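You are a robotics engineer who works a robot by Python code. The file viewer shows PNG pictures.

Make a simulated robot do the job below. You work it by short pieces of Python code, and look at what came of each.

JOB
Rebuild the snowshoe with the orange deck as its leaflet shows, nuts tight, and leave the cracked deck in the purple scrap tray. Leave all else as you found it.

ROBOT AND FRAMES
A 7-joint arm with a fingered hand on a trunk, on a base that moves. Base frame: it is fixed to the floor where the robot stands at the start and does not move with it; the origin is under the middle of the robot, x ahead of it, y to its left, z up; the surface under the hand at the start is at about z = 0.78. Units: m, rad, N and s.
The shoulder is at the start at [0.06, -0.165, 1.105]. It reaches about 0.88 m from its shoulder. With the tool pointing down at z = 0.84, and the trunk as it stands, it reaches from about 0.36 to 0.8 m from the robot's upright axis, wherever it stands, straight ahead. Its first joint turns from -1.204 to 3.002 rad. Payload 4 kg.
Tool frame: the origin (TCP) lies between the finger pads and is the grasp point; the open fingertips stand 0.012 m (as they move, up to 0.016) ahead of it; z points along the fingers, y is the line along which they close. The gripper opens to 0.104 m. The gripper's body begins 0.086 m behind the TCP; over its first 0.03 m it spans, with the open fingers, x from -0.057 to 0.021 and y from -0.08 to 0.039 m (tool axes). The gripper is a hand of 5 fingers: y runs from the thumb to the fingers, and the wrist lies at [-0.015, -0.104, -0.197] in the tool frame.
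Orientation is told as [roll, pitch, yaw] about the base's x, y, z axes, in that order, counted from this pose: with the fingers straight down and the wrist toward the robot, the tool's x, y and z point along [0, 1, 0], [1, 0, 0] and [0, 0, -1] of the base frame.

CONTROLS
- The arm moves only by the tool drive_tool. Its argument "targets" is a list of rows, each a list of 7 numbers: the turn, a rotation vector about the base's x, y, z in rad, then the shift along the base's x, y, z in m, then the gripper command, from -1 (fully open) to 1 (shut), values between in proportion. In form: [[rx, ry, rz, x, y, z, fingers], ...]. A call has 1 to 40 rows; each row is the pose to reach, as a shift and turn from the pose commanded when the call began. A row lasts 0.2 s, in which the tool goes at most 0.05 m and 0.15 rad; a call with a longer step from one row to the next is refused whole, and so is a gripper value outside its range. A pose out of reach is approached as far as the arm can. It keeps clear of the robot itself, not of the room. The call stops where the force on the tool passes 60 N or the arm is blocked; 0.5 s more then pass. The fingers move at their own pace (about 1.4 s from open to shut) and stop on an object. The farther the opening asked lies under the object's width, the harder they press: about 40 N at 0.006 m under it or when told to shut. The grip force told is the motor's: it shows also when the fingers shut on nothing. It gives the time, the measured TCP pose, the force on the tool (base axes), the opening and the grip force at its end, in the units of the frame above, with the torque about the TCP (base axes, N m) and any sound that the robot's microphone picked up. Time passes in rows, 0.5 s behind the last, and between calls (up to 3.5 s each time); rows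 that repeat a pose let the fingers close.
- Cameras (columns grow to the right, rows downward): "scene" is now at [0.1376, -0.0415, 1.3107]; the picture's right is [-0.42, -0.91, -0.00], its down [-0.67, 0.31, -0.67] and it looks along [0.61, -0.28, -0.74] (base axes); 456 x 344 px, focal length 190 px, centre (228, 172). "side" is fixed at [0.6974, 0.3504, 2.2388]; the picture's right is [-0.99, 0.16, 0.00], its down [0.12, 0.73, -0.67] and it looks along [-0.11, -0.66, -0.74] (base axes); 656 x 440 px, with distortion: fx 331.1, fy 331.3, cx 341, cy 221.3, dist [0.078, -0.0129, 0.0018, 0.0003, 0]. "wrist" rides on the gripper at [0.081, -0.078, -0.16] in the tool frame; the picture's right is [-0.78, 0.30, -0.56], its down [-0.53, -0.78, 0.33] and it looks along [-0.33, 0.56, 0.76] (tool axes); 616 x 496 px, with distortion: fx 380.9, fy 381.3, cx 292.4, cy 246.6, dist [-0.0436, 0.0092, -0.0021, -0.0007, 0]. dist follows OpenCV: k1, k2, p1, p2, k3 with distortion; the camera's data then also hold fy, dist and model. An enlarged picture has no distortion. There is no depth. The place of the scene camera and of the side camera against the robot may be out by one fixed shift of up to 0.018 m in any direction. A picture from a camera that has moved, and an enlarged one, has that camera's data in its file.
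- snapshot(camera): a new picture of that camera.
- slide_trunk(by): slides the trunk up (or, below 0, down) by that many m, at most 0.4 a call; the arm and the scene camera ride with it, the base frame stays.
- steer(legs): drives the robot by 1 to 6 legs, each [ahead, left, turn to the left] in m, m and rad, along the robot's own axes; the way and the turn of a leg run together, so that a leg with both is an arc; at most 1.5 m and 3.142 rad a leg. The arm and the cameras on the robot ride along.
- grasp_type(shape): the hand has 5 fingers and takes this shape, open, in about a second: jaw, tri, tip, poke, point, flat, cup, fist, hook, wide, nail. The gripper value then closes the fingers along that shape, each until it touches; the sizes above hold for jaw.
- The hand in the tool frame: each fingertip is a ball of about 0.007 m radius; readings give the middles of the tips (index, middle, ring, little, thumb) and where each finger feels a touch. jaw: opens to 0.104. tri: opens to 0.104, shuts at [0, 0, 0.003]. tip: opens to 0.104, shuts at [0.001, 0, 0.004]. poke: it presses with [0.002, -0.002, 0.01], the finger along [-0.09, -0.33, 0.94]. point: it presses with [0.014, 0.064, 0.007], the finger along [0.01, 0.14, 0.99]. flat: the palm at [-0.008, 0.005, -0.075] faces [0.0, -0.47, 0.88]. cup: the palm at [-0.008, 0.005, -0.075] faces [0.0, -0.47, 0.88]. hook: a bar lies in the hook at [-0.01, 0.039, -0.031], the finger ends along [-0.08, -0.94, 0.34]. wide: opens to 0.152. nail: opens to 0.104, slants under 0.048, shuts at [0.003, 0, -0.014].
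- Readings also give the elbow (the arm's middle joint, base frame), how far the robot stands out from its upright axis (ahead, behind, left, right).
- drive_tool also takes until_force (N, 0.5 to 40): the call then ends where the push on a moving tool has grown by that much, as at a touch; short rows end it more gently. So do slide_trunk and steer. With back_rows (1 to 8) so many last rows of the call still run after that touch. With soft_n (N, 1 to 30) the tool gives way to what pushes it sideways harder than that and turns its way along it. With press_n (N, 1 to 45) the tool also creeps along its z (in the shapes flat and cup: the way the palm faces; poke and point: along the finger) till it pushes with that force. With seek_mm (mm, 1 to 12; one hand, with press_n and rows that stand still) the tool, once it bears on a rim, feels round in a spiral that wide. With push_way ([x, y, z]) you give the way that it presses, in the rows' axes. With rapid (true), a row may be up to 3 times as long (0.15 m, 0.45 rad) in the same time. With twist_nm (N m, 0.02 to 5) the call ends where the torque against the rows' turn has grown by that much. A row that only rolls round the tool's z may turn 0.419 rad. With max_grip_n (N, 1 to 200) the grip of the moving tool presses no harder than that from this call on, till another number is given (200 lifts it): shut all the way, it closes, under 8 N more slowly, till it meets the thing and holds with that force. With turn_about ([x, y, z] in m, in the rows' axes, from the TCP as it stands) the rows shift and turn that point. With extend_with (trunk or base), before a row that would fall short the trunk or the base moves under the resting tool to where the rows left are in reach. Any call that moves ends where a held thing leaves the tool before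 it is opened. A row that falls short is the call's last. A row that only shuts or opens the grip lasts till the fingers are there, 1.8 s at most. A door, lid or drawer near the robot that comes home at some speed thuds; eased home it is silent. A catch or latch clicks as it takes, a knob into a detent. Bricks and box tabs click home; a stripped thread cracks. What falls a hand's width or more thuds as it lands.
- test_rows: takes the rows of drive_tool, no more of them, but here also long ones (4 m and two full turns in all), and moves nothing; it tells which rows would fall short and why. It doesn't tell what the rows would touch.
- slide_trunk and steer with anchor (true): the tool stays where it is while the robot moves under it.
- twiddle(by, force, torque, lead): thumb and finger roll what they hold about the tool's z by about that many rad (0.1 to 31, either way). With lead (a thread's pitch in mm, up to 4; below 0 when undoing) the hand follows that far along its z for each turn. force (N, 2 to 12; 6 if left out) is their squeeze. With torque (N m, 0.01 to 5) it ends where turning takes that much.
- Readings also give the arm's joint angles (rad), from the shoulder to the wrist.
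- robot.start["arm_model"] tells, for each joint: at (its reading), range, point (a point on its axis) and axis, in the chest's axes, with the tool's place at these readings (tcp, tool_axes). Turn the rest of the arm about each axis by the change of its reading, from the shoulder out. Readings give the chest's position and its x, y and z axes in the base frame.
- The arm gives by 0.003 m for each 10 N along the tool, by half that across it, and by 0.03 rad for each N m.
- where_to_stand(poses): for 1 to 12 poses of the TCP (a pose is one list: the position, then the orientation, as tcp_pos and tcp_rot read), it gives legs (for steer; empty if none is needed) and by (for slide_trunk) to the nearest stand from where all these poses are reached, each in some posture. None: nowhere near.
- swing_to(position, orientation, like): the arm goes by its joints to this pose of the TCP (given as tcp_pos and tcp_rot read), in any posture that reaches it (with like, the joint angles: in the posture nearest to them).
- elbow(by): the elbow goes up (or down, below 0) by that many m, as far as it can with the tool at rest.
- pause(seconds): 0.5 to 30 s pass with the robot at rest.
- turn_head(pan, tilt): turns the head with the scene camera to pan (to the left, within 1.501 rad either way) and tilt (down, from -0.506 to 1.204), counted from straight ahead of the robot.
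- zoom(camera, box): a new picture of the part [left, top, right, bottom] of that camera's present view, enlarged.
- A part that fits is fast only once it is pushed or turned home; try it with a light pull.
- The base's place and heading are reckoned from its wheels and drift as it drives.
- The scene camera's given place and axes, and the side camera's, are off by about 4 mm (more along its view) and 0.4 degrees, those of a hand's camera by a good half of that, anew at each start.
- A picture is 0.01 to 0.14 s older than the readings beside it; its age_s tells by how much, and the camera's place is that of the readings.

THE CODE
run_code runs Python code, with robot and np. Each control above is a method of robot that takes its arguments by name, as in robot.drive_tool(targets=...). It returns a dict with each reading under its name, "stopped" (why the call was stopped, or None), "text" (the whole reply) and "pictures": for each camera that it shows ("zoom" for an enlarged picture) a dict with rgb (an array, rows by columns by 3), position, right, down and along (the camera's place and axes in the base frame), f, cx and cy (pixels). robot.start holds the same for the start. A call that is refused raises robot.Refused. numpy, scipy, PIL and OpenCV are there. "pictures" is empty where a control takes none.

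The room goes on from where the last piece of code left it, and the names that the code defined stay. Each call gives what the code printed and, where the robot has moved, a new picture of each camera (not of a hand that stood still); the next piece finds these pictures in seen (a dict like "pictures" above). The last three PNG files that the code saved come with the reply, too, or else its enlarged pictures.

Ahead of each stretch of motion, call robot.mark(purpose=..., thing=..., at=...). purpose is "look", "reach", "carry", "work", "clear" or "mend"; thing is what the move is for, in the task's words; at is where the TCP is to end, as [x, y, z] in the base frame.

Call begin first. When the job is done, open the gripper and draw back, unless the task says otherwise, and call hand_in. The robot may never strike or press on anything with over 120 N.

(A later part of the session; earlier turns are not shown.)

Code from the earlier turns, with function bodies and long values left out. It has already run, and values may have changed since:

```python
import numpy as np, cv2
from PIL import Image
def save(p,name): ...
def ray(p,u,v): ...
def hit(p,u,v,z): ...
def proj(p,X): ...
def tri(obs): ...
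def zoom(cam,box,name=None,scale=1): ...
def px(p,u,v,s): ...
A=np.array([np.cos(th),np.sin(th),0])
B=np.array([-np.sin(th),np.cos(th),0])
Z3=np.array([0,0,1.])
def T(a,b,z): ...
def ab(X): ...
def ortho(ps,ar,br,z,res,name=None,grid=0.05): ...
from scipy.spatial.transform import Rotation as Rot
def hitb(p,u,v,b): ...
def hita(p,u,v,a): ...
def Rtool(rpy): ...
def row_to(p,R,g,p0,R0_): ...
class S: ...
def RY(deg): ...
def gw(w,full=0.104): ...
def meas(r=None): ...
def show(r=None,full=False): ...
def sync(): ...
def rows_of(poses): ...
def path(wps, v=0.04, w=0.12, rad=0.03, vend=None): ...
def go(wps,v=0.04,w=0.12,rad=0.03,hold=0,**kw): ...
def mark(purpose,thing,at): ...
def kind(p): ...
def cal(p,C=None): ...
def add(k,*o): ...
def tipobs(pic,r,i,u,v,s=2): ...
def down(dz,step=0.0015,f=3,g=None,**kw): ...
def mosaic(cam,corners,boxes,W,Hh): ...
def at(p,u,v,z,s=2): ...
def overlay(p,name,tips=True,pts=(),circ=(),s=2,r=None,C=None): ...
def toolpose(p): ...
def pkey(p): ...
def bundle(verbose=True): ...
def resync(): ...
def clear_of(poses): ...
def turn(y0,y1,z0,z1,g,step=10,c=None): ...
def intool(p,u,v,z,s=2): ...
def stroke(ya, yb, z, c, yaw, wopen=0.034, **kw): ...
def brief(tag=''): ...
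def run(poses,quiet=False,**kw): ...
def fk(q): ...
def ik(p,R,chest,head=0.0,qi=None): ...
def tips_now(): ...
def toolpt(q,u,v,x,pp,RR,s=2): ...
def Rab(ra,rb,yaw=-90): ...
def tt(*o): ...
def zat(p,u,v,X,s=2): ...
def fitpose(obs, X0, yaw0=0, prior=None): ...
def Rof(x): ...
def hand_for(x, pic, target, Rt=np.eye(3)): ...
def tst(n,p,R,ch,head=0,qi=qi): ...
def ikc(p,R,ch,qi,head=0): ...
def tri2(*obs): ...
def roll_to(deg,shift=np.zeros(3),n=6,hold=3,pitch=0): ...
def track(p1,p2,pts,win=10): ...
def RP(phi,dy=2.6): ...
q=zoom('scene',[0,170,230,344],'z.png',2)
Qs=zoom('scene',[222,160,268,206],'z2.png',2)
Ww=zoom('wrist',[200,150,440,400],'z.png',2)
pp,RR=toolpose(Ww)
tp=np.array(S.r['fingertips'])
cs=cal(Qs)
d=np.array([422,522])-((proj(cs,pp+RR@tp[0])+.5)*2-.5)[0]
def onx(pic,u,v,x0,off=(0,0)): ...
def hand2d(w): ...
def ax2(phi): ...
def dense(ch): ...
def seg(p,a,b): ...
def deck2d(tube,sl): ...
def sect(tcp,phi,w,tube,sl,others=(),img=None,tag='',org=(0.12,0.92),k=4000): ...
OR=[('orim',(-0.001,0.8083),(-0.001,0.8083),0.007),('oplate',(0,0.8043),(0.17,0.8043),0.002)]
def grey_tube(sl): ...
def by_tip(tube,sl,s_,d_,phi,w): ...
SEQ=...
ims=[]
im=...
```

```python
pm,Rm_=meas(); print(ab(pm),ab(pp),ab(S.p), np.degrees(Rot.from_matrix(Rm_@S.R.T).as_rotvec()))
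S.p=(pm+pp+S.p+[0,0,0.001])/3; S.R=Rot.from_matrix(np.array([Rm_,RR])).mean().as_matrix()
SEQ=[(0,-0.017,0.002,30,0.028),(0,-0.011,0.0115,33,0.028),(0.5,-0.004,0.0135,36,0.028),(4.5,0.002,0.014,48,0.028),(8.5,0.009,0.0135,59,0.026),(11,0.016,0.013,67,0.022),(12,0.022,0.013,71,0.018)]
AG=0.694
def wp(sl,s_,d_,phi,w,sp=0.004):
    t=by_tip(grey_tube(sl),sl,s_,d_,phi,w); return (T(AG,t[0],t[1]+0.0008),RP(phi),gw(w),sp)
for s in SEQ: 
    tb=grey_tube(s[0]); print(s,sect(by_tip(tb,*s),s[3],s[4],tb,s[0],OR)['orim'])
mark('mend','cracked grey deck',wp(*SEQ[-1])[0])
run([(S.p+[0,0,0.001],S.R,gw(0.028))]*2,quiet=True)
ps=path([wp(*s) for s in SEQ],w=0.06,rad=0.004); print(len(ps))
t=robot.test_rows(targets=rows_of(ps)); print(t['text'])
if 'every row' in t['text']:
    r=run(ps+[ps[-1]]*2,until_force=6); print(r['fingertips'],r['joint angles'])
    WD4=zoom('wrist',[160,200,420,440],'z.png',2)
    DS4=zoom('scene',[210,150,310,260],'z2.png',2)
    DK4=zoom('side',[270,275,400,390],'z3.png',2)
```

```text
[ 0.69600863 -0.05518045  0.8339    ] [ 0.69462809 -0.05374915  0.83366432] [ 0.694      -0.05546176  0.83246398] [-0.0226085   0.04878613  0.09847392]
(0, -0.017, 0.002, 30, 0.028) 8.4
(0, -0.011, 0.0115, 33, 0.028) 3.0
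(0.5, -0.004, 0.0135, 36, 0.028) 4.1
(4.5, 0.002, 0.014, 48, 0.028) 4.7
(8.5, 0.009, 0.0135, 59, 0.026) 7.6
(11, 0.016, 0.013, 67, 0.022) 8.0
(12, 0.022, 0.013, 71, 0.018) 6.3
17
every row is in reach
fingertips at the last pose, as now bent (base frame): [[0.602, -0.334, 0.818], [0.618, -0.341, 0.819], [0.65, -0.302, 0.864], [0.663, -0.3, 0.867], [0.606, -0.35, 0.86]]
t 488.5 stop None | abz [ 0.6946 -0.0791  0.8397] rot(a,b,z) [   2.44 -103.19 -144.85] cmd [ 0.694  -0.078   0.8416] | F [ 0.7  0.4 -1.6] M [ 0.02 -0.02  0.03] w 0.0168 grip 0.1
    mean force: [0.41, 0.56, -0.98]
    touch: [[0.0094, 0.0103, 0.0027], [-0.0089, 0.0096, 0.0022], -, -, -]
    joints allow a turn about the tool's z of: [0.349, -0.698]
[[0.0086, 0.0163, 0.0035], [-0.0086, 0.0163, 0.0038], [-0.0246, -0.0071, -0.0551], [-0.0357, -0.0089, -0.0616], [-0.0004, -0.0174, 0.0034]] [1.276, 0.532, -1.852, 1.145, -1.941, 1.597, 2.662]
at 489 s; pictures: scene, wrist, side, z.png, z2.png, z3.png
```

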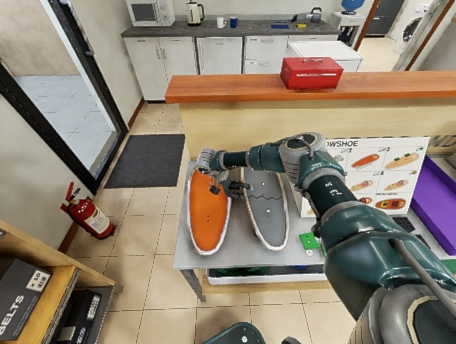

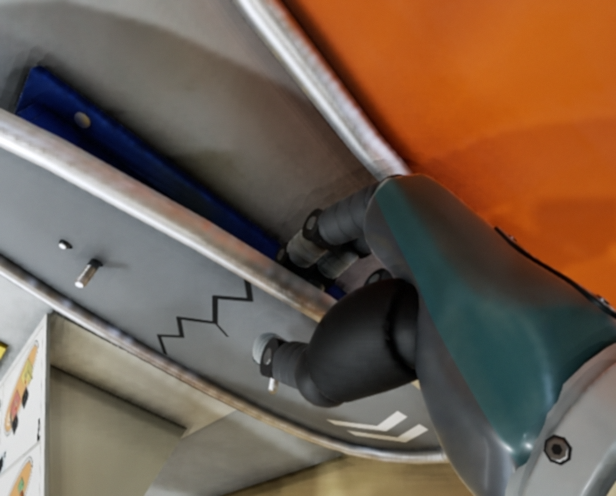

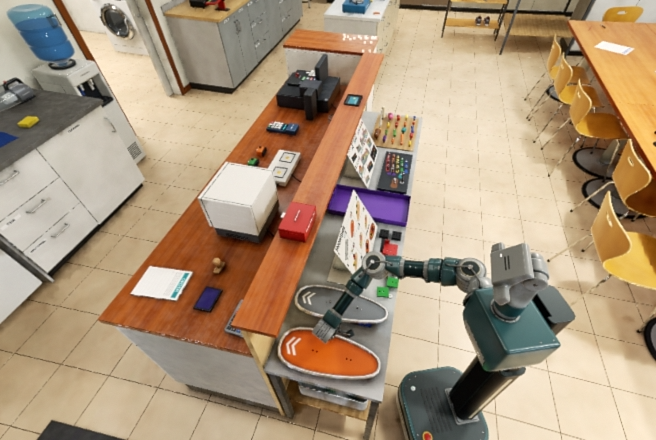

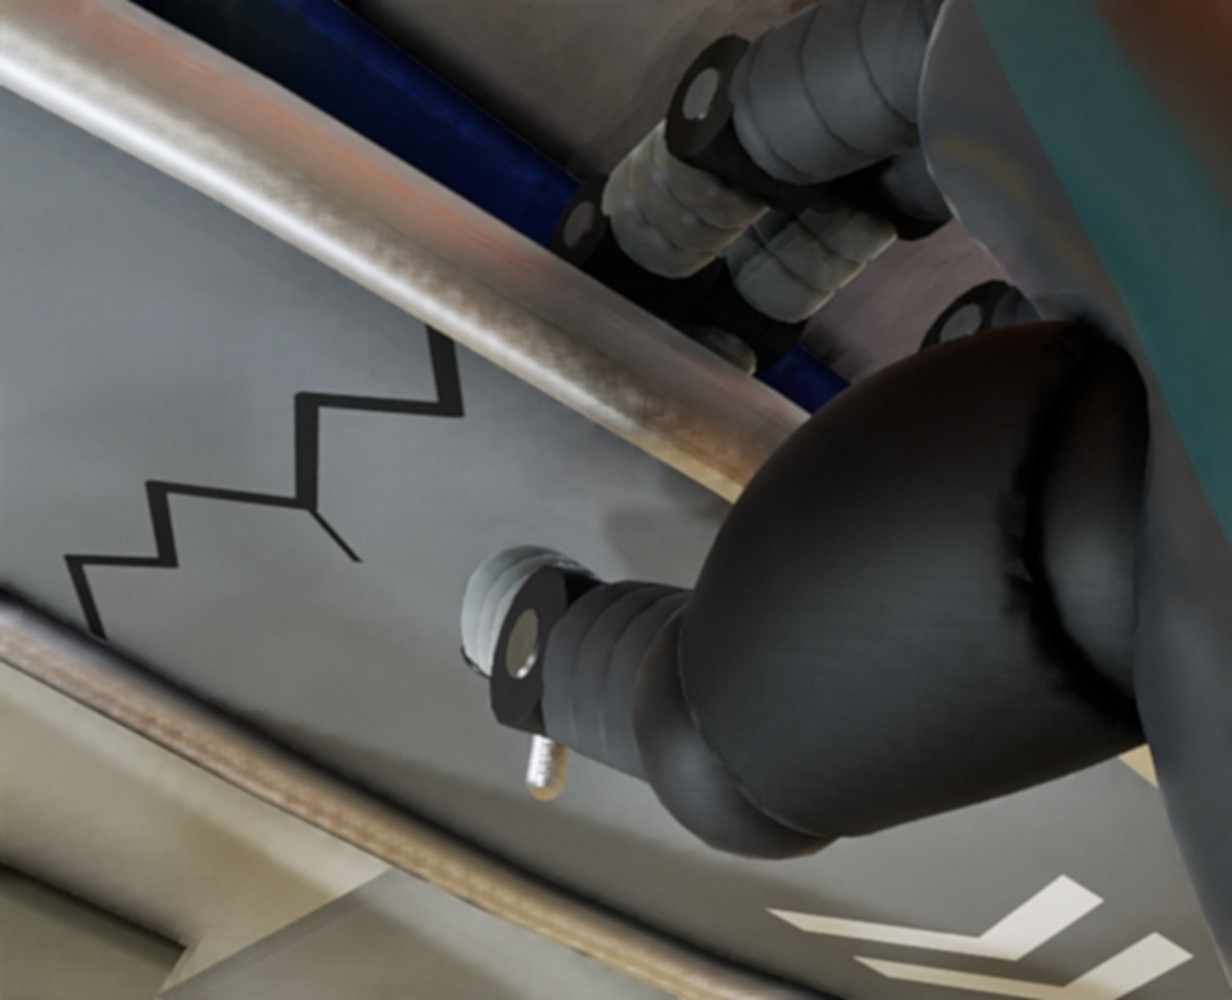

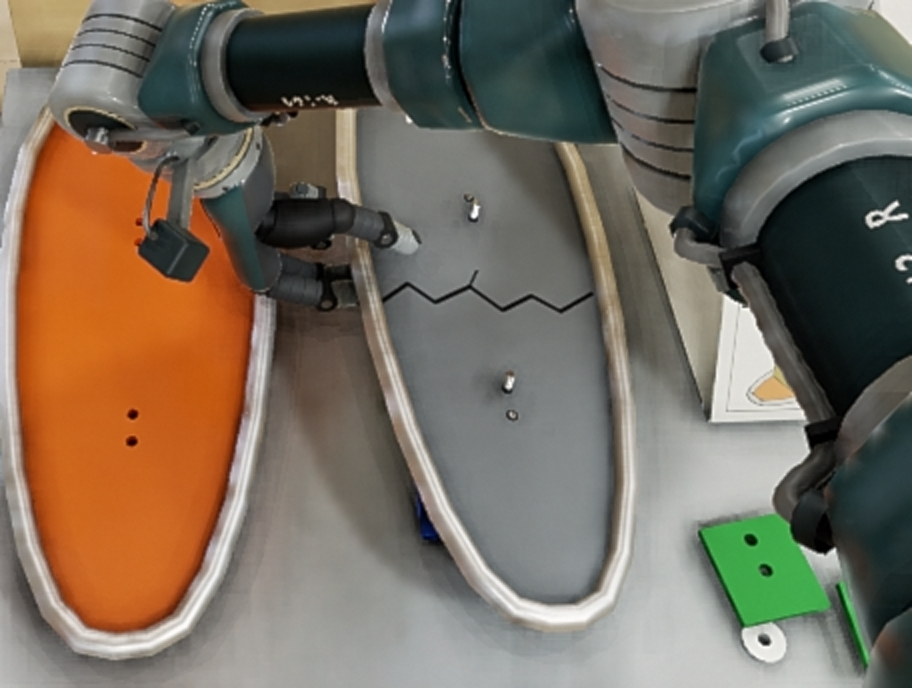

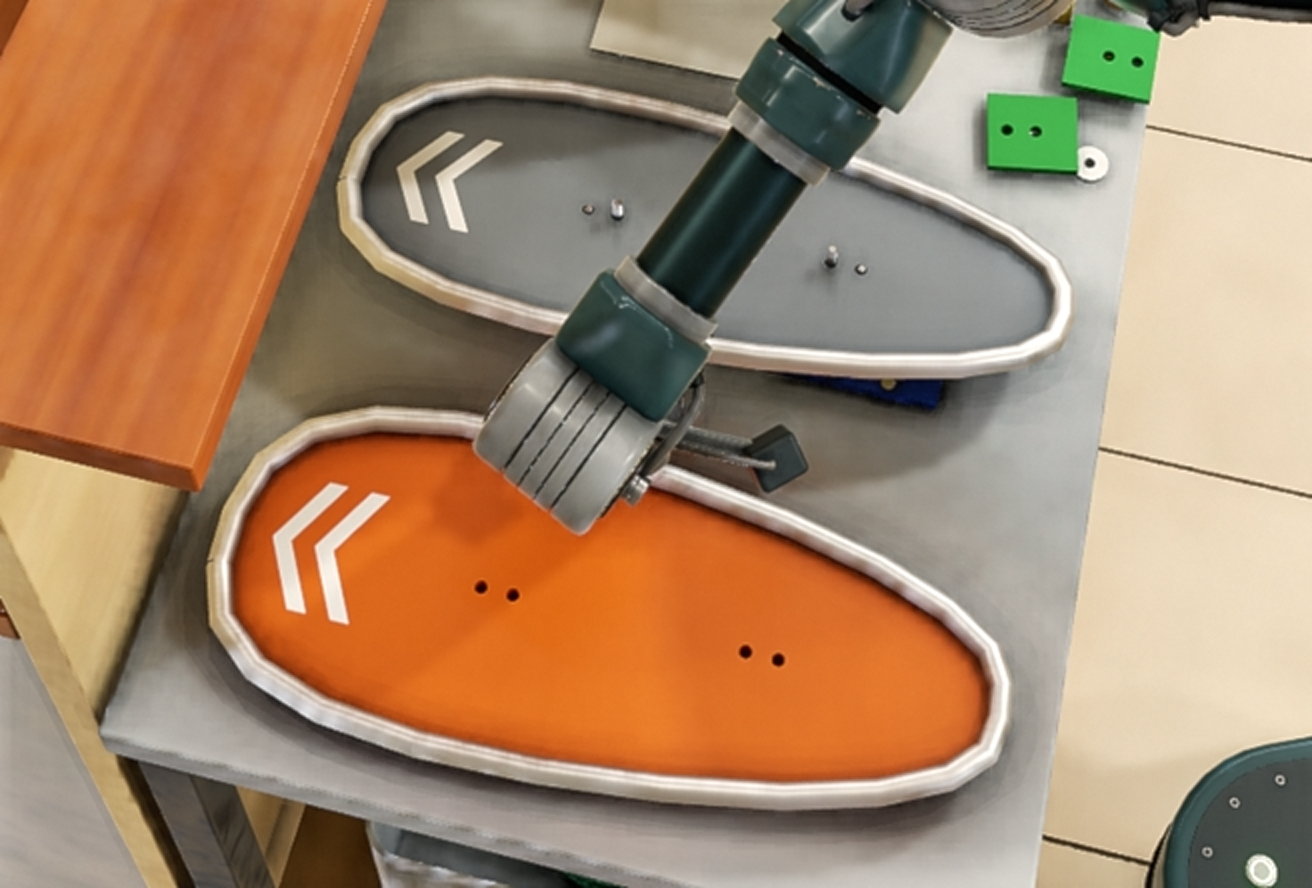

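```python
O=np.array([0.7378,-0.1402,0])
GF={k:np.array([a,b,0])-O for k,(a,b) in dict(n1=(0.678,-0.0857),n2=(0.666,-0.1027),n3=(0.6805,-0.1282),n4=(0.665,-0.1482),n5=(0.678,-0.1702),n6=(0.668,-0.1882),cL=(0.819,-0.1037),cR=(0.819,-0.1767)).items()}
WD4=zoom('wrist',[160,200,420,440])
def gfit(pic,d,X0,yaw0=0):
    x=fitpose([(pic,u,v,2,GF[k]) for k,(u,v) in d.items()],X0,yaw0)
    pp,RR=toolpose(pic); tb=T(*x[:3])+Rof(x)@T(AG-0.7378,0.0854,0.002)
    print('tube',np.round(ab(tb),4),'in tool',np.round(RR.T@(tb-pp),4),'plate normal in tool',np.round(RR.T@Rof(x)@Z3,3),'tcp',np.round(ab(pp),4))
    return x
x=gfit(WD4,dict(n1=(450,408),n2=(308,401),n3=(307,502),n4=(157,488),n5=(167,560),n6=(75,560),cL=(1063,876),cR=(767,909)),[0.7378,-0.14,0.822])
```

```text
origin [ 0.7379 -0.141   0.8203] tilt a,b / yaw [12.94 -0.14  0.24] rms mm 0.231
tube [ 0.6937 -0.0584  0.8412] in tool [-0.0002  0.0048 -0.0204] plate normal in tool [ 0.015 -0.994 -0.107] tcp [ 0.6944 -0.0792  0.839 ]
at 489 s; pictures: 460_zoom.png
```

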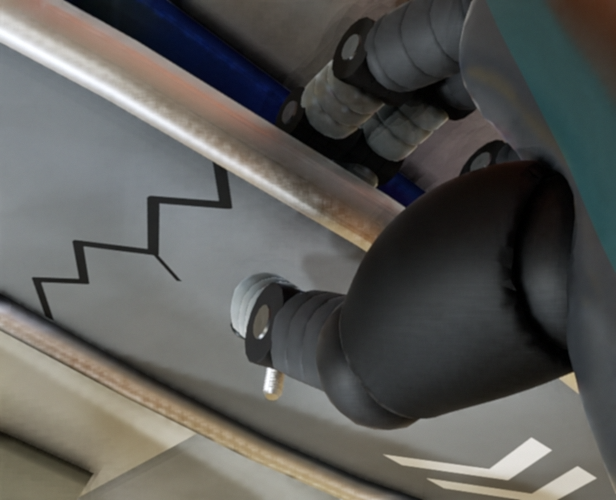

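```python
ty=S.R[:,1]; p0=S.p.copy()
mark('reach','cracked grey deck',p0+ty*0.006)
r=run([(p0+ty*0.003,S.R,gw(0.013)),(p0+ty*0.0055,S.R,gw(0.008)),(p0+ty*0.006,S.R,1.0)]+[(p0+ty*0.006,S.R,1.0)]*3,max_grip_n=30); print(r['fingertips'],r['moment'])
WD5=zoom('wrist',[160,200,420,440],'z.png',2)
DS5=zoom('scene',[210,150,310,260],'z2.png',2)
```

```text
t 490.2 stop None | abz [ 0.6932 -0.0767  0.8347] rot(a,b,z) [   2.2  -103.06 -144.96] cmd [ 0.6939 -0.0761  0.836 ] | F [-0.4 -0.2  0.6] M [ 0.04  0.13 -0.02] w 0.0096 grip 29.9
    mean force: [0.14, -0.91, 0.03]
    touch: [[0.0089, 0.0062, 0.0018], [-0.0135, 0.0063, 0.002], -, -, [0.0007, 0.0011, 0.0002]]
    joints allow a turn about the tool's z of: [0.349, -0.698]
[[0.0092, 0.0098, 0.0032], [-0.0123, 0.0097, 0.0033], [-0.0251, -0.0061, -0.0649], [-0.0363, -0.0059, -0.0707], [0.0009, -0.0027, -0.0001]] [0.09, 0.1, -0.02]
at 490 s; pictures: scene, wrist, side, z.png, z2.png
```

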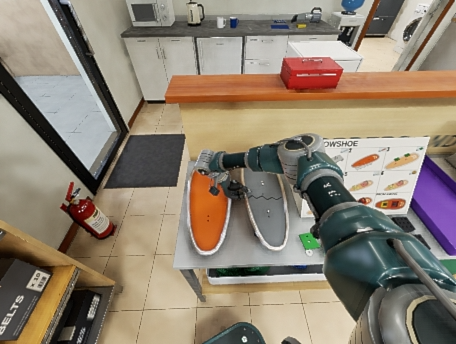

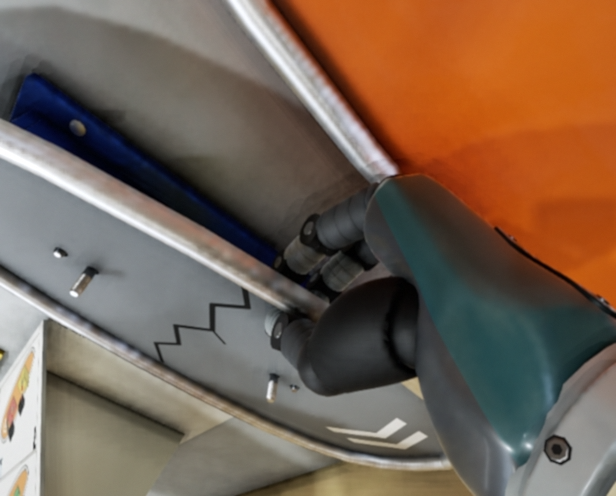

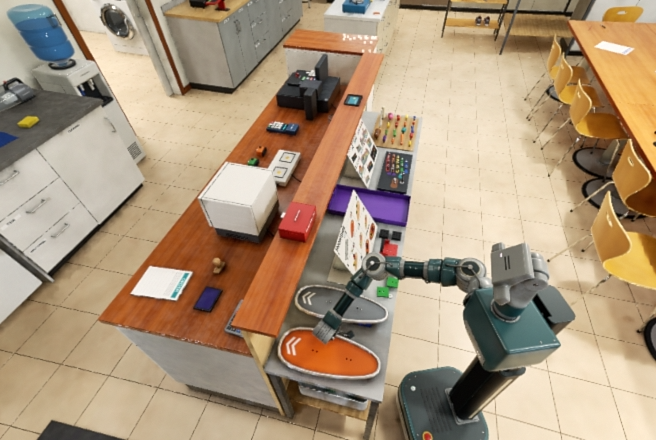

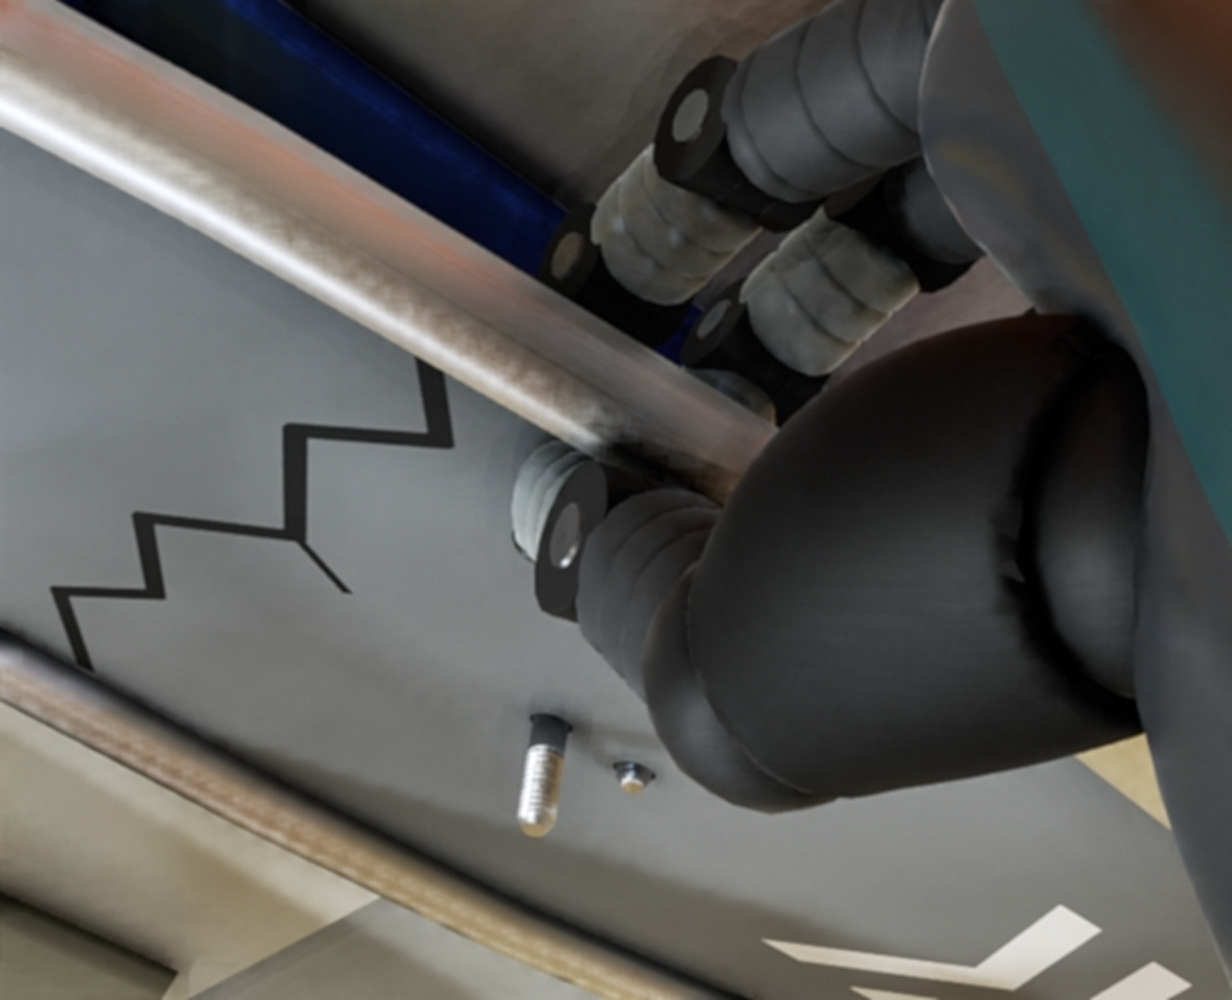

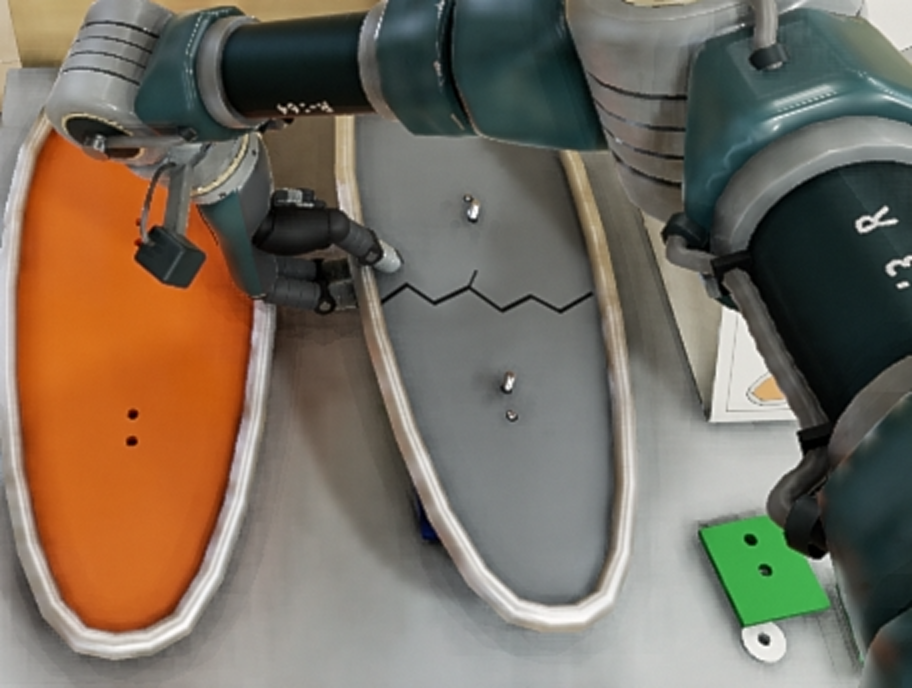

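```python
x=gfit(WD5,dict(n1=(440,439),n2=(296,432),n3=(296,535),n4=(144,520),n5=(155,592),n6=(62,594),cL=(1059,905),cR=(762,940)),[0.7378,-0.14,0.822])
def about(piv,ra,rb,shift,n,rz=0,hold=0,ease=True):
    p0,R0_=S.p.copy(),S.R.copy(); ps=[]
    k=np.ones(n); 
    if ease and n>2: k[0]=k[-1]=0.5
    for t in np.cumsum(k)/k.sum():
        Rd=Rot.from_rotvec(np.radians(ra*t)*A+np.radians(rb*t)*B+np.radians(rz*t)*Z3).as_matrix()
        ps.append((piv+Rd@(p0-piv)+shift*t,Rd@R0_,S.g))
    return ps+[ps[-1]]*hold
mark('carry','cracked grey deck',T(0.68,-0.79,0.82))
ps=about(T(0.68,-0.1402,0.818),-7,0.3,T(0,0.0003,0.019),9,hold=3)
t=robot.test_rows(targets=rows_of(ps)); print(t['text'])
if 'every row' in t['text']:
    r=run(ps,until_force=6); print(r['fingertips'],r['moment'],r['joint angles'])
    WD6=zoom('wrist',[160,200,420,440],'z.png',2)
    DS6=zoom('scene',[210,150,310,260],'z2.png',2)
    DK6=zoom('side',[270,275,400,390],'z3.png',2)
```

```text
origin [ 0.7377 -0.1405  0.8198] tilt a,b / yaw [12.09 -0.17  0.33] rms mm 0.255
tube [ 0.6934 -0.0577  0.8394] in tool [-0.0008  0.0014 -0.0194] plate normal in tool [ 0.016 -0.992 -0.124] tcp [ 0.6935 -0.0764  0.8344]
every row is in reach
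fingertips at the last pose, as now bent (base frame): [[0.602, -0.335, 0.835], [0.623, -0.342, 0.834], [0.656, -0.287, 0.864], [0.669, -0.285, 0.865], [0.61, -0.337, 0.848]]
t 492.4 stop stopped in row 8: the force on the tool changed by as much as was asked; the commanded pose now lies on the row's line, as far along as the tool got | abz [ 0.6924 -0.078   0.8406] rot(a,b,z) [   1.44 -109.74 -139.73] cmd [ 0.694  -0.0748  0.8424] | F [-4.8 -2.3 -1.8] M [0.32 0.11 0.  ] w 0.0103 grip 29.9
    touch: [[0.0059, 0.0071, 0.0033], [-0.0114, 0.0049, 0.002], -, -, [0.0, 0.0001, -0.0028]]
    joints allow a turn about the tool's z of: [0.349, -0.524]
    stopped in row 8: the force on the tool changed by as much as was asked; the commanded pose now lies on the row's line, as far along as the tool got
[[0.0054, 0.0113, 0.0029], [-0.0117, 0.0097, 0.0022], [-0.024, -0.0037, -0.0655], [-0.0369, -0.0048, -0.0709], [-0.0002, -0.0031, 0.0004]] [0.34, -0.02, 0.0] [1.264, 0.459, -1.878, 1.054, -1.95, 1.653, 2.648]
at 492 s; pictures: scene, wrist, side, z.png, z2.png, z3.png
```

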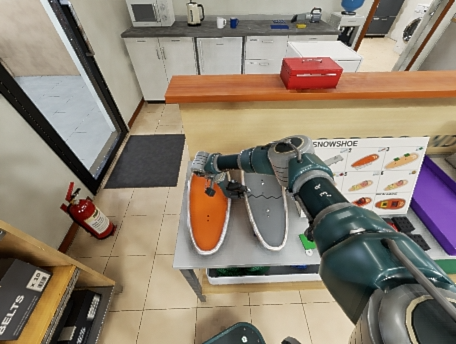

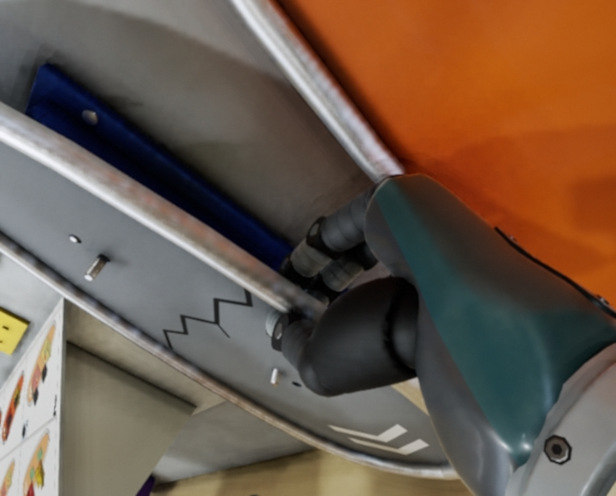

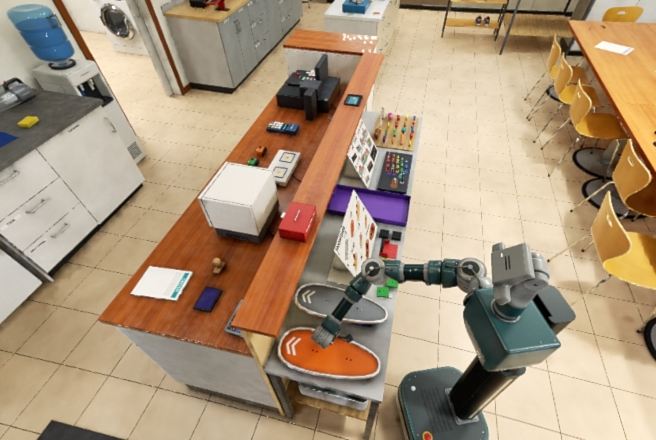

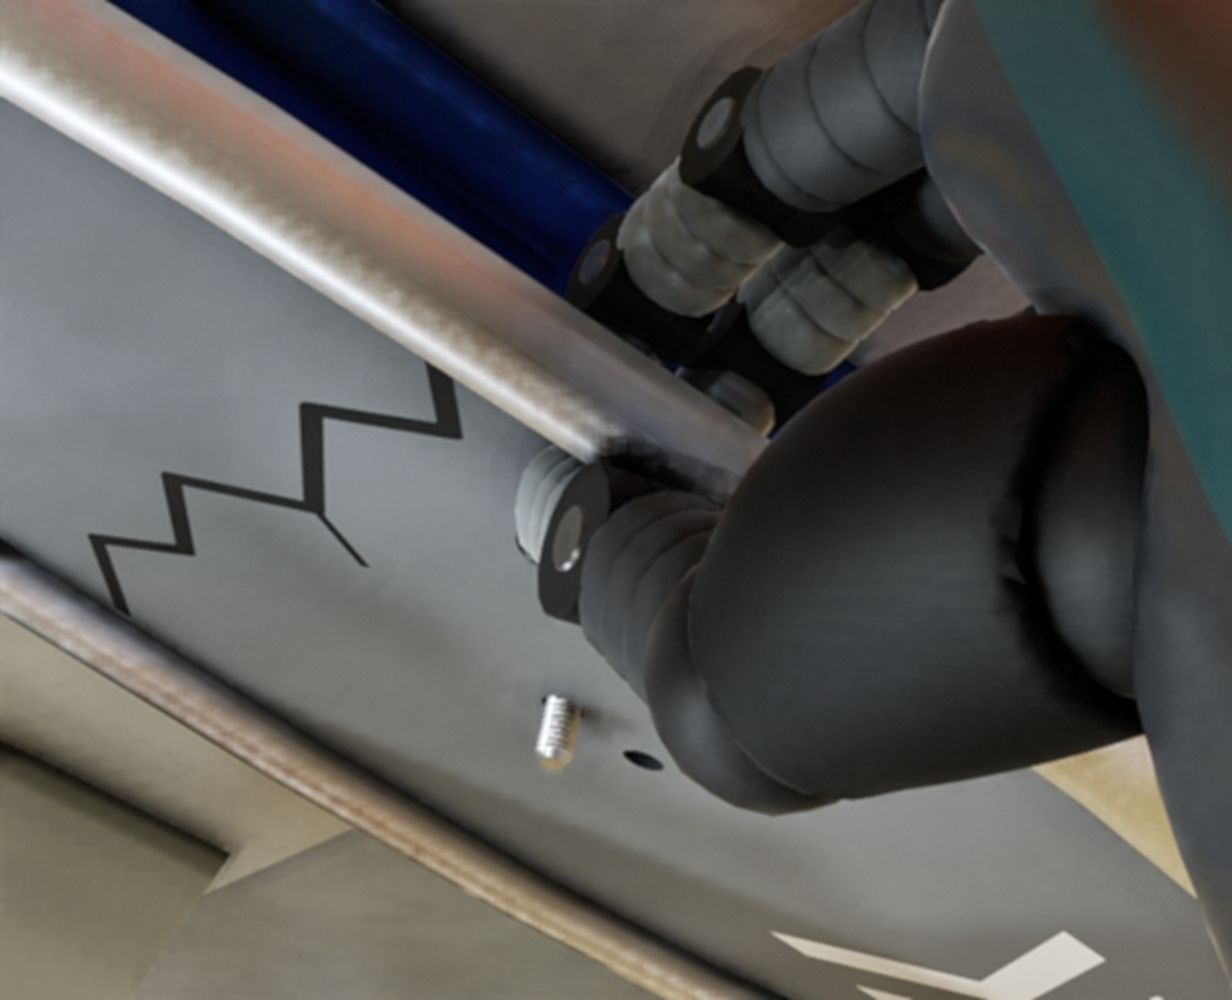

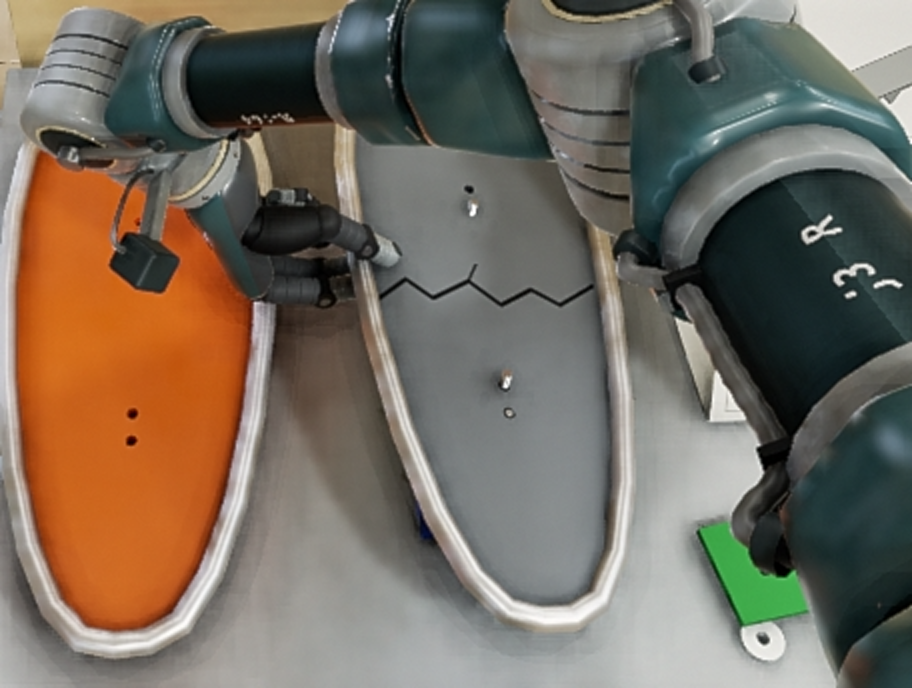

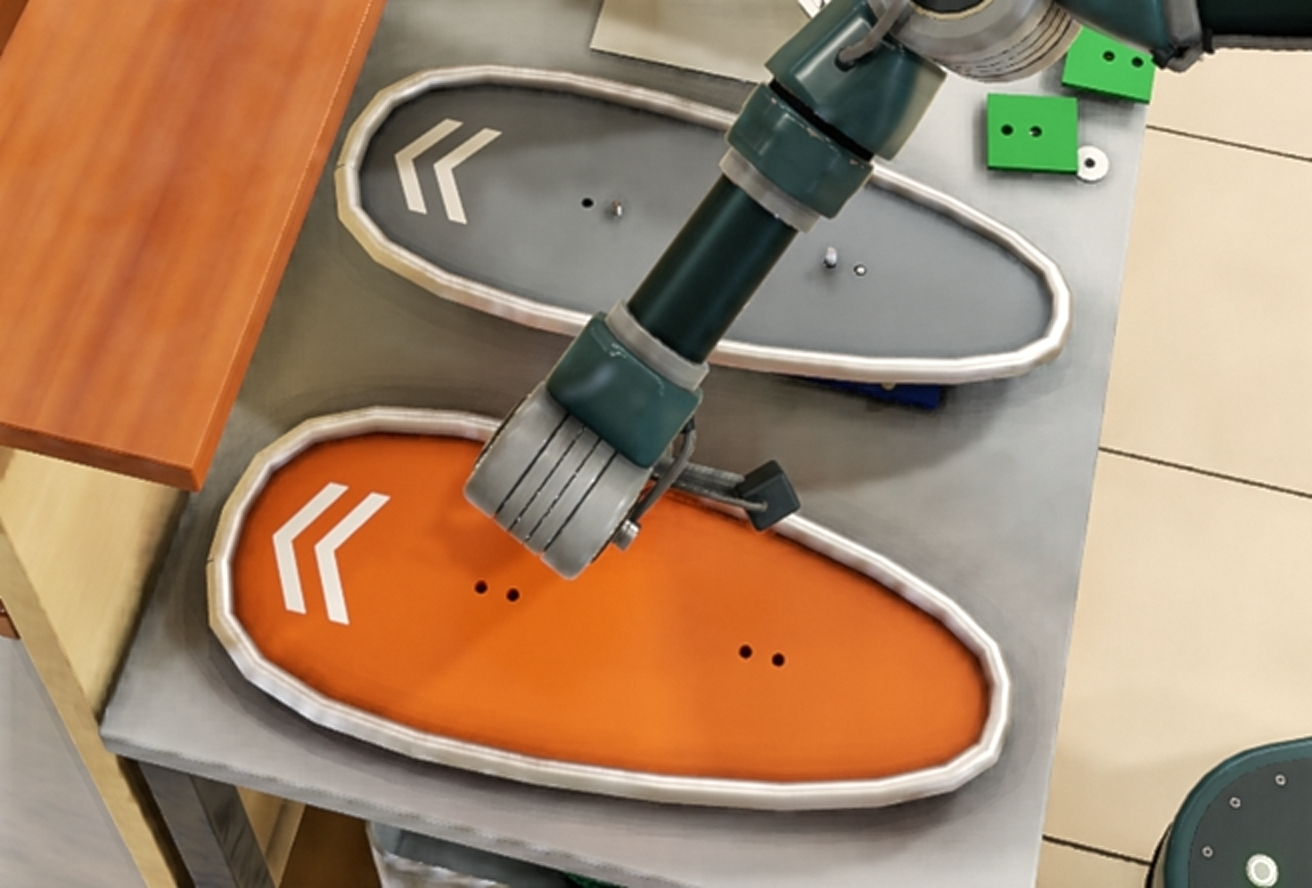

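```python
GF['P']=np.array([0.018,0,0]); GF['RP']=np.array([-0.148,0,0]); GF['H']=np.zeros(3); GF['RH']=np.array([-0.130,0,0])
WD6=zoom('wrist',[160,200,420,440])
x=gfit(WD6,dict(n1=(449,428),n2=(312,411),n3=(314,508),n4=(173,480),n5=(184,548),n6=(98,541),cL=(1063,932),cR=(772,933),P=(643,761)),[0.7378,-0.14,0.822])
for k in ('P','H','RH','RP'): print(k,np.round(ab(T(*x[:3])+Rof(x)@T(*GF[k])),4))
print('front stud top',np.round(ab(tri2((WD6,552,768),(DK6,616,201))),4), at(WD6,552,768,0.8385),at(WD5,536,833,0.8385))
Wt=zoom('wrist',[20,170,180,300],'z.png',2)
r=robot.test_rows(targets=[[0,0,0,0,0,0,1]])
```

```text
origin [ 0.7369 -0.1408  0.8286] tilt a,b / yaw [11.35 -2.82  0.26] rms mm 0.285
tube [ 0.6922 -0.0574  0.8452] in tool [-0.0008 -0.0002 -0.0197] plate normal in tool [ 0.071 -0.997 -0.044] tcp [ 0.6922 -0.0765  0.8403]
P [ 0.7548 -0.1408  0.8295]
H [ 0.7369 -0.1408  0.8286]
RH [ 0.607  -0.1407  0.8222]
RP [ 0.5891 -0.1407  0.8213]
front stud top [ 0.7388 -0.1427  0.8374] [ 0.73738599 -0.14098789  0.8385    ] [ 0.73750013 -0.13992331  0.8385    ]
at 492 s; pictures: scene, wrist, side, z.png
```

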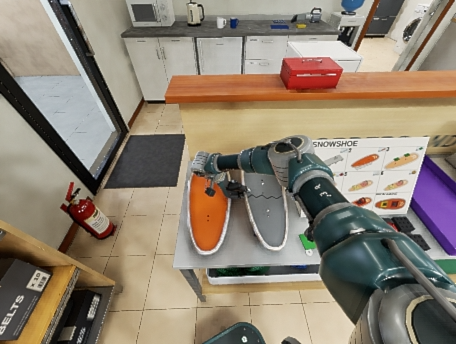

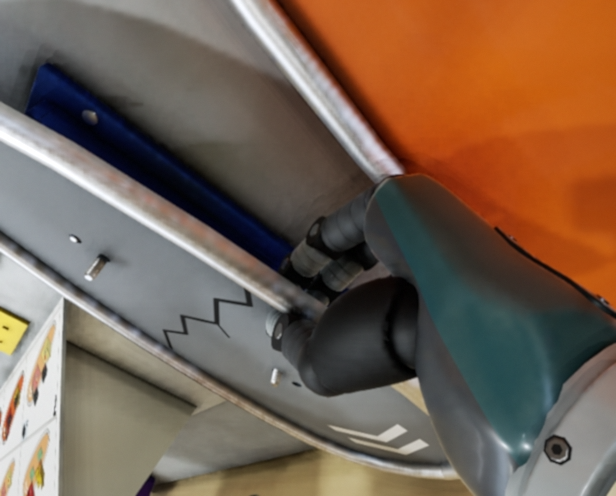

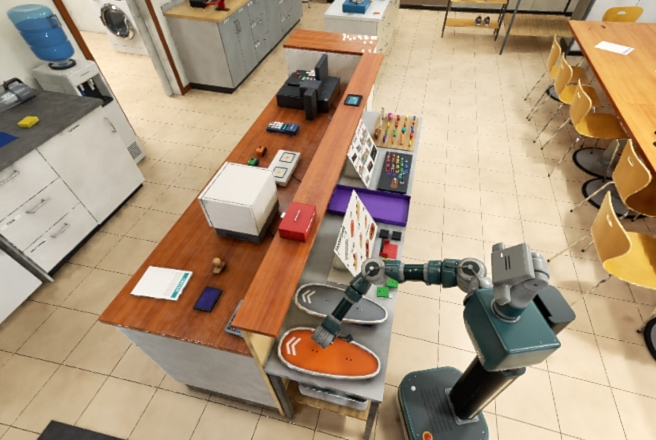

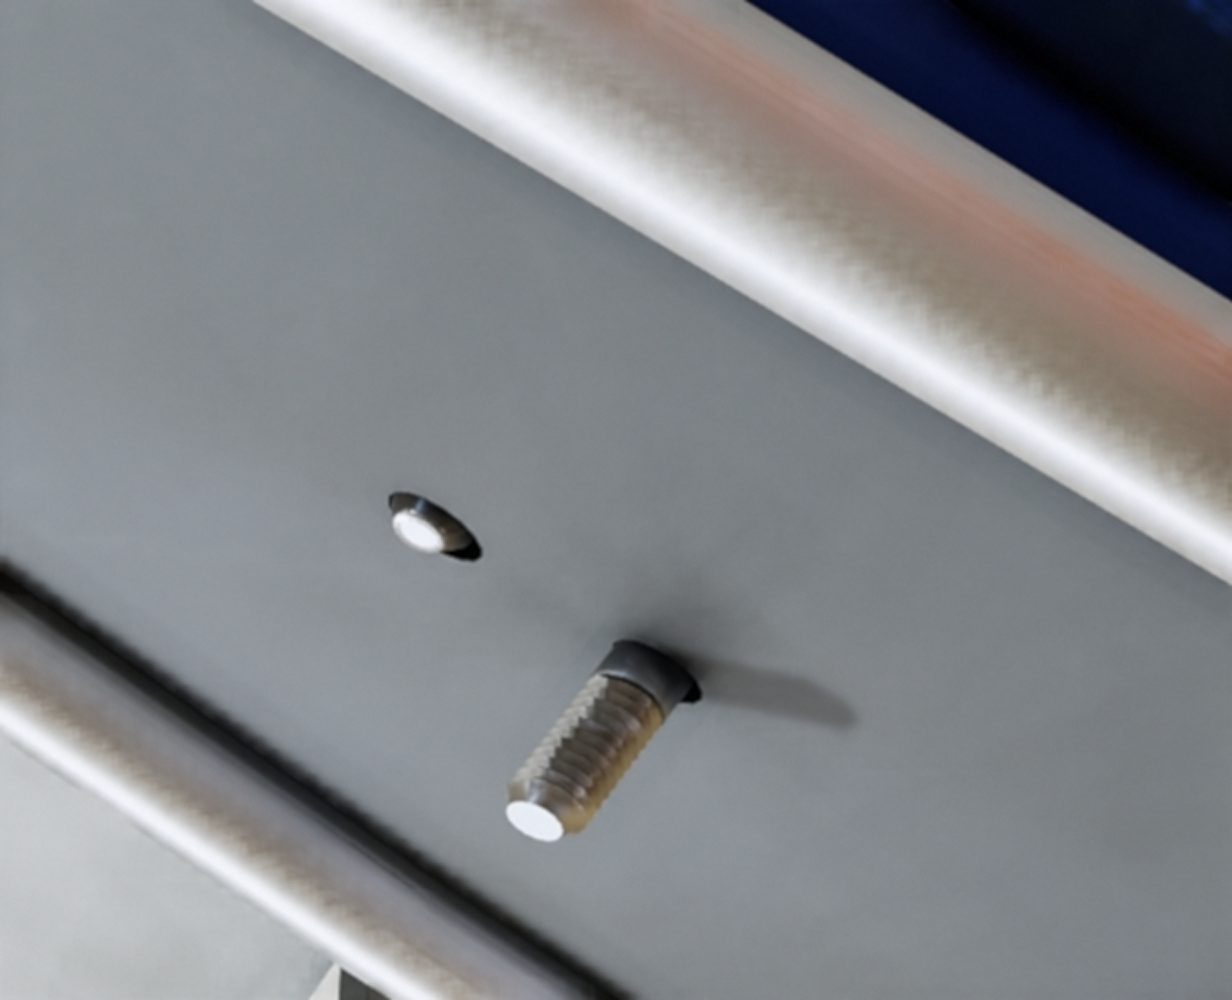

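```python
run([(S.p+T(-0.0012,-0.0005,0),S.R,1.0),(S.p+T(-0.0022,-0.0009,0.0003),S.R,1.0)]+[(S.p+T(-0.0022,-0.0009,0.0003),S.R,1.0)]*3,max_grip_n=40)
ps=about(T(0.68,-0.1402,0.824),-5,1.5,T(0,0.0,0.0145),8,hold=3)
t=robot.test_rows(targets=rows_of(ps)); print(t['text'])
F=ab(np.array(S.r.get('mean force',S.r['ft_force']))); print(F)
if 'every row' in t['text'] and np.linalg.norm(F[:2])<3:
    r=run(ps,until_force=5); print(r['fingertips'],r['moment'],r['joint angles'])
WD7=zoom('wrist',[160,200,420,440],'z.png',2)
Wt=zoom('wrist',[20,170,180,300],'z2.png',2)
```

```text
t 493.5 stop None | abz [ 0.6922 -0.0776  0.841 ] rot(a,b,z) [   2.34 -109.84 -139.46] cmd [ 0.6918 -0.0757  0.8427] | F [ 1.7  0.6 -3.3] M [0.18 0.   0.05] w 0.008 grip 40.3
    mean force: [-0.02, -0.24, -2.98]
    touch: [[0.007, 0.0068, 0.0038], [-0.0086, 0.0061, 0.0015], -, -, [0.0014, -0.0004, -0.0032]]
    joints allow a turn about the tool's z of: [0.349, -0.698]
every row is in reach
fingertips at the last pose, as now bent (base frame): [[0.602, -0.335, 0.839], [0.617, -0.34, 0.839], [0.655, -0.285, 0.862], [0.669, -0.284, 0.863], [0.608, -0.337, 0.853]]
[ 0.07416669 -0.22912726 -2.98      ]
t 496.1 stop None | abz [ 0.6917 -0.075   0.8487] rot(a,b,z) [ 3.0000e-02 -1.1519e+02 -1.3396e+02] cmd [ 0.6922 -0.0743  0.8512] | F [ 0.3 -1.1 -2.7] M [ 0.21 -0.04  0.02] w 0.008 grip 40.4
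    mean force: [0.11, -0.18, -2.98]
    touch: [[0.0072, 0.0069, 0.0035], [-0.0091, 0.0064, 0.0014], -, -, [0.0011, 0.0014, -0.0036]]
    joints allow a turn about the tool's z of: [0.349, -0.524]
[[0.0074, 0.0105, 0.0026], [-0.0091, 0.0098, 0.0023], [-0.024, -0.0037, -0.0655], [-0.0369, -0.0048, -0.0709], [0.0017, -0.0028, -0.0002]] [0.18, -0.12, 0.02] [1.262, 0.41, -1.904, 1.002, -1.953, 1.721, 2.625]
at 496 s; pictures: scene, wrist, side, z.png, z2.png
```

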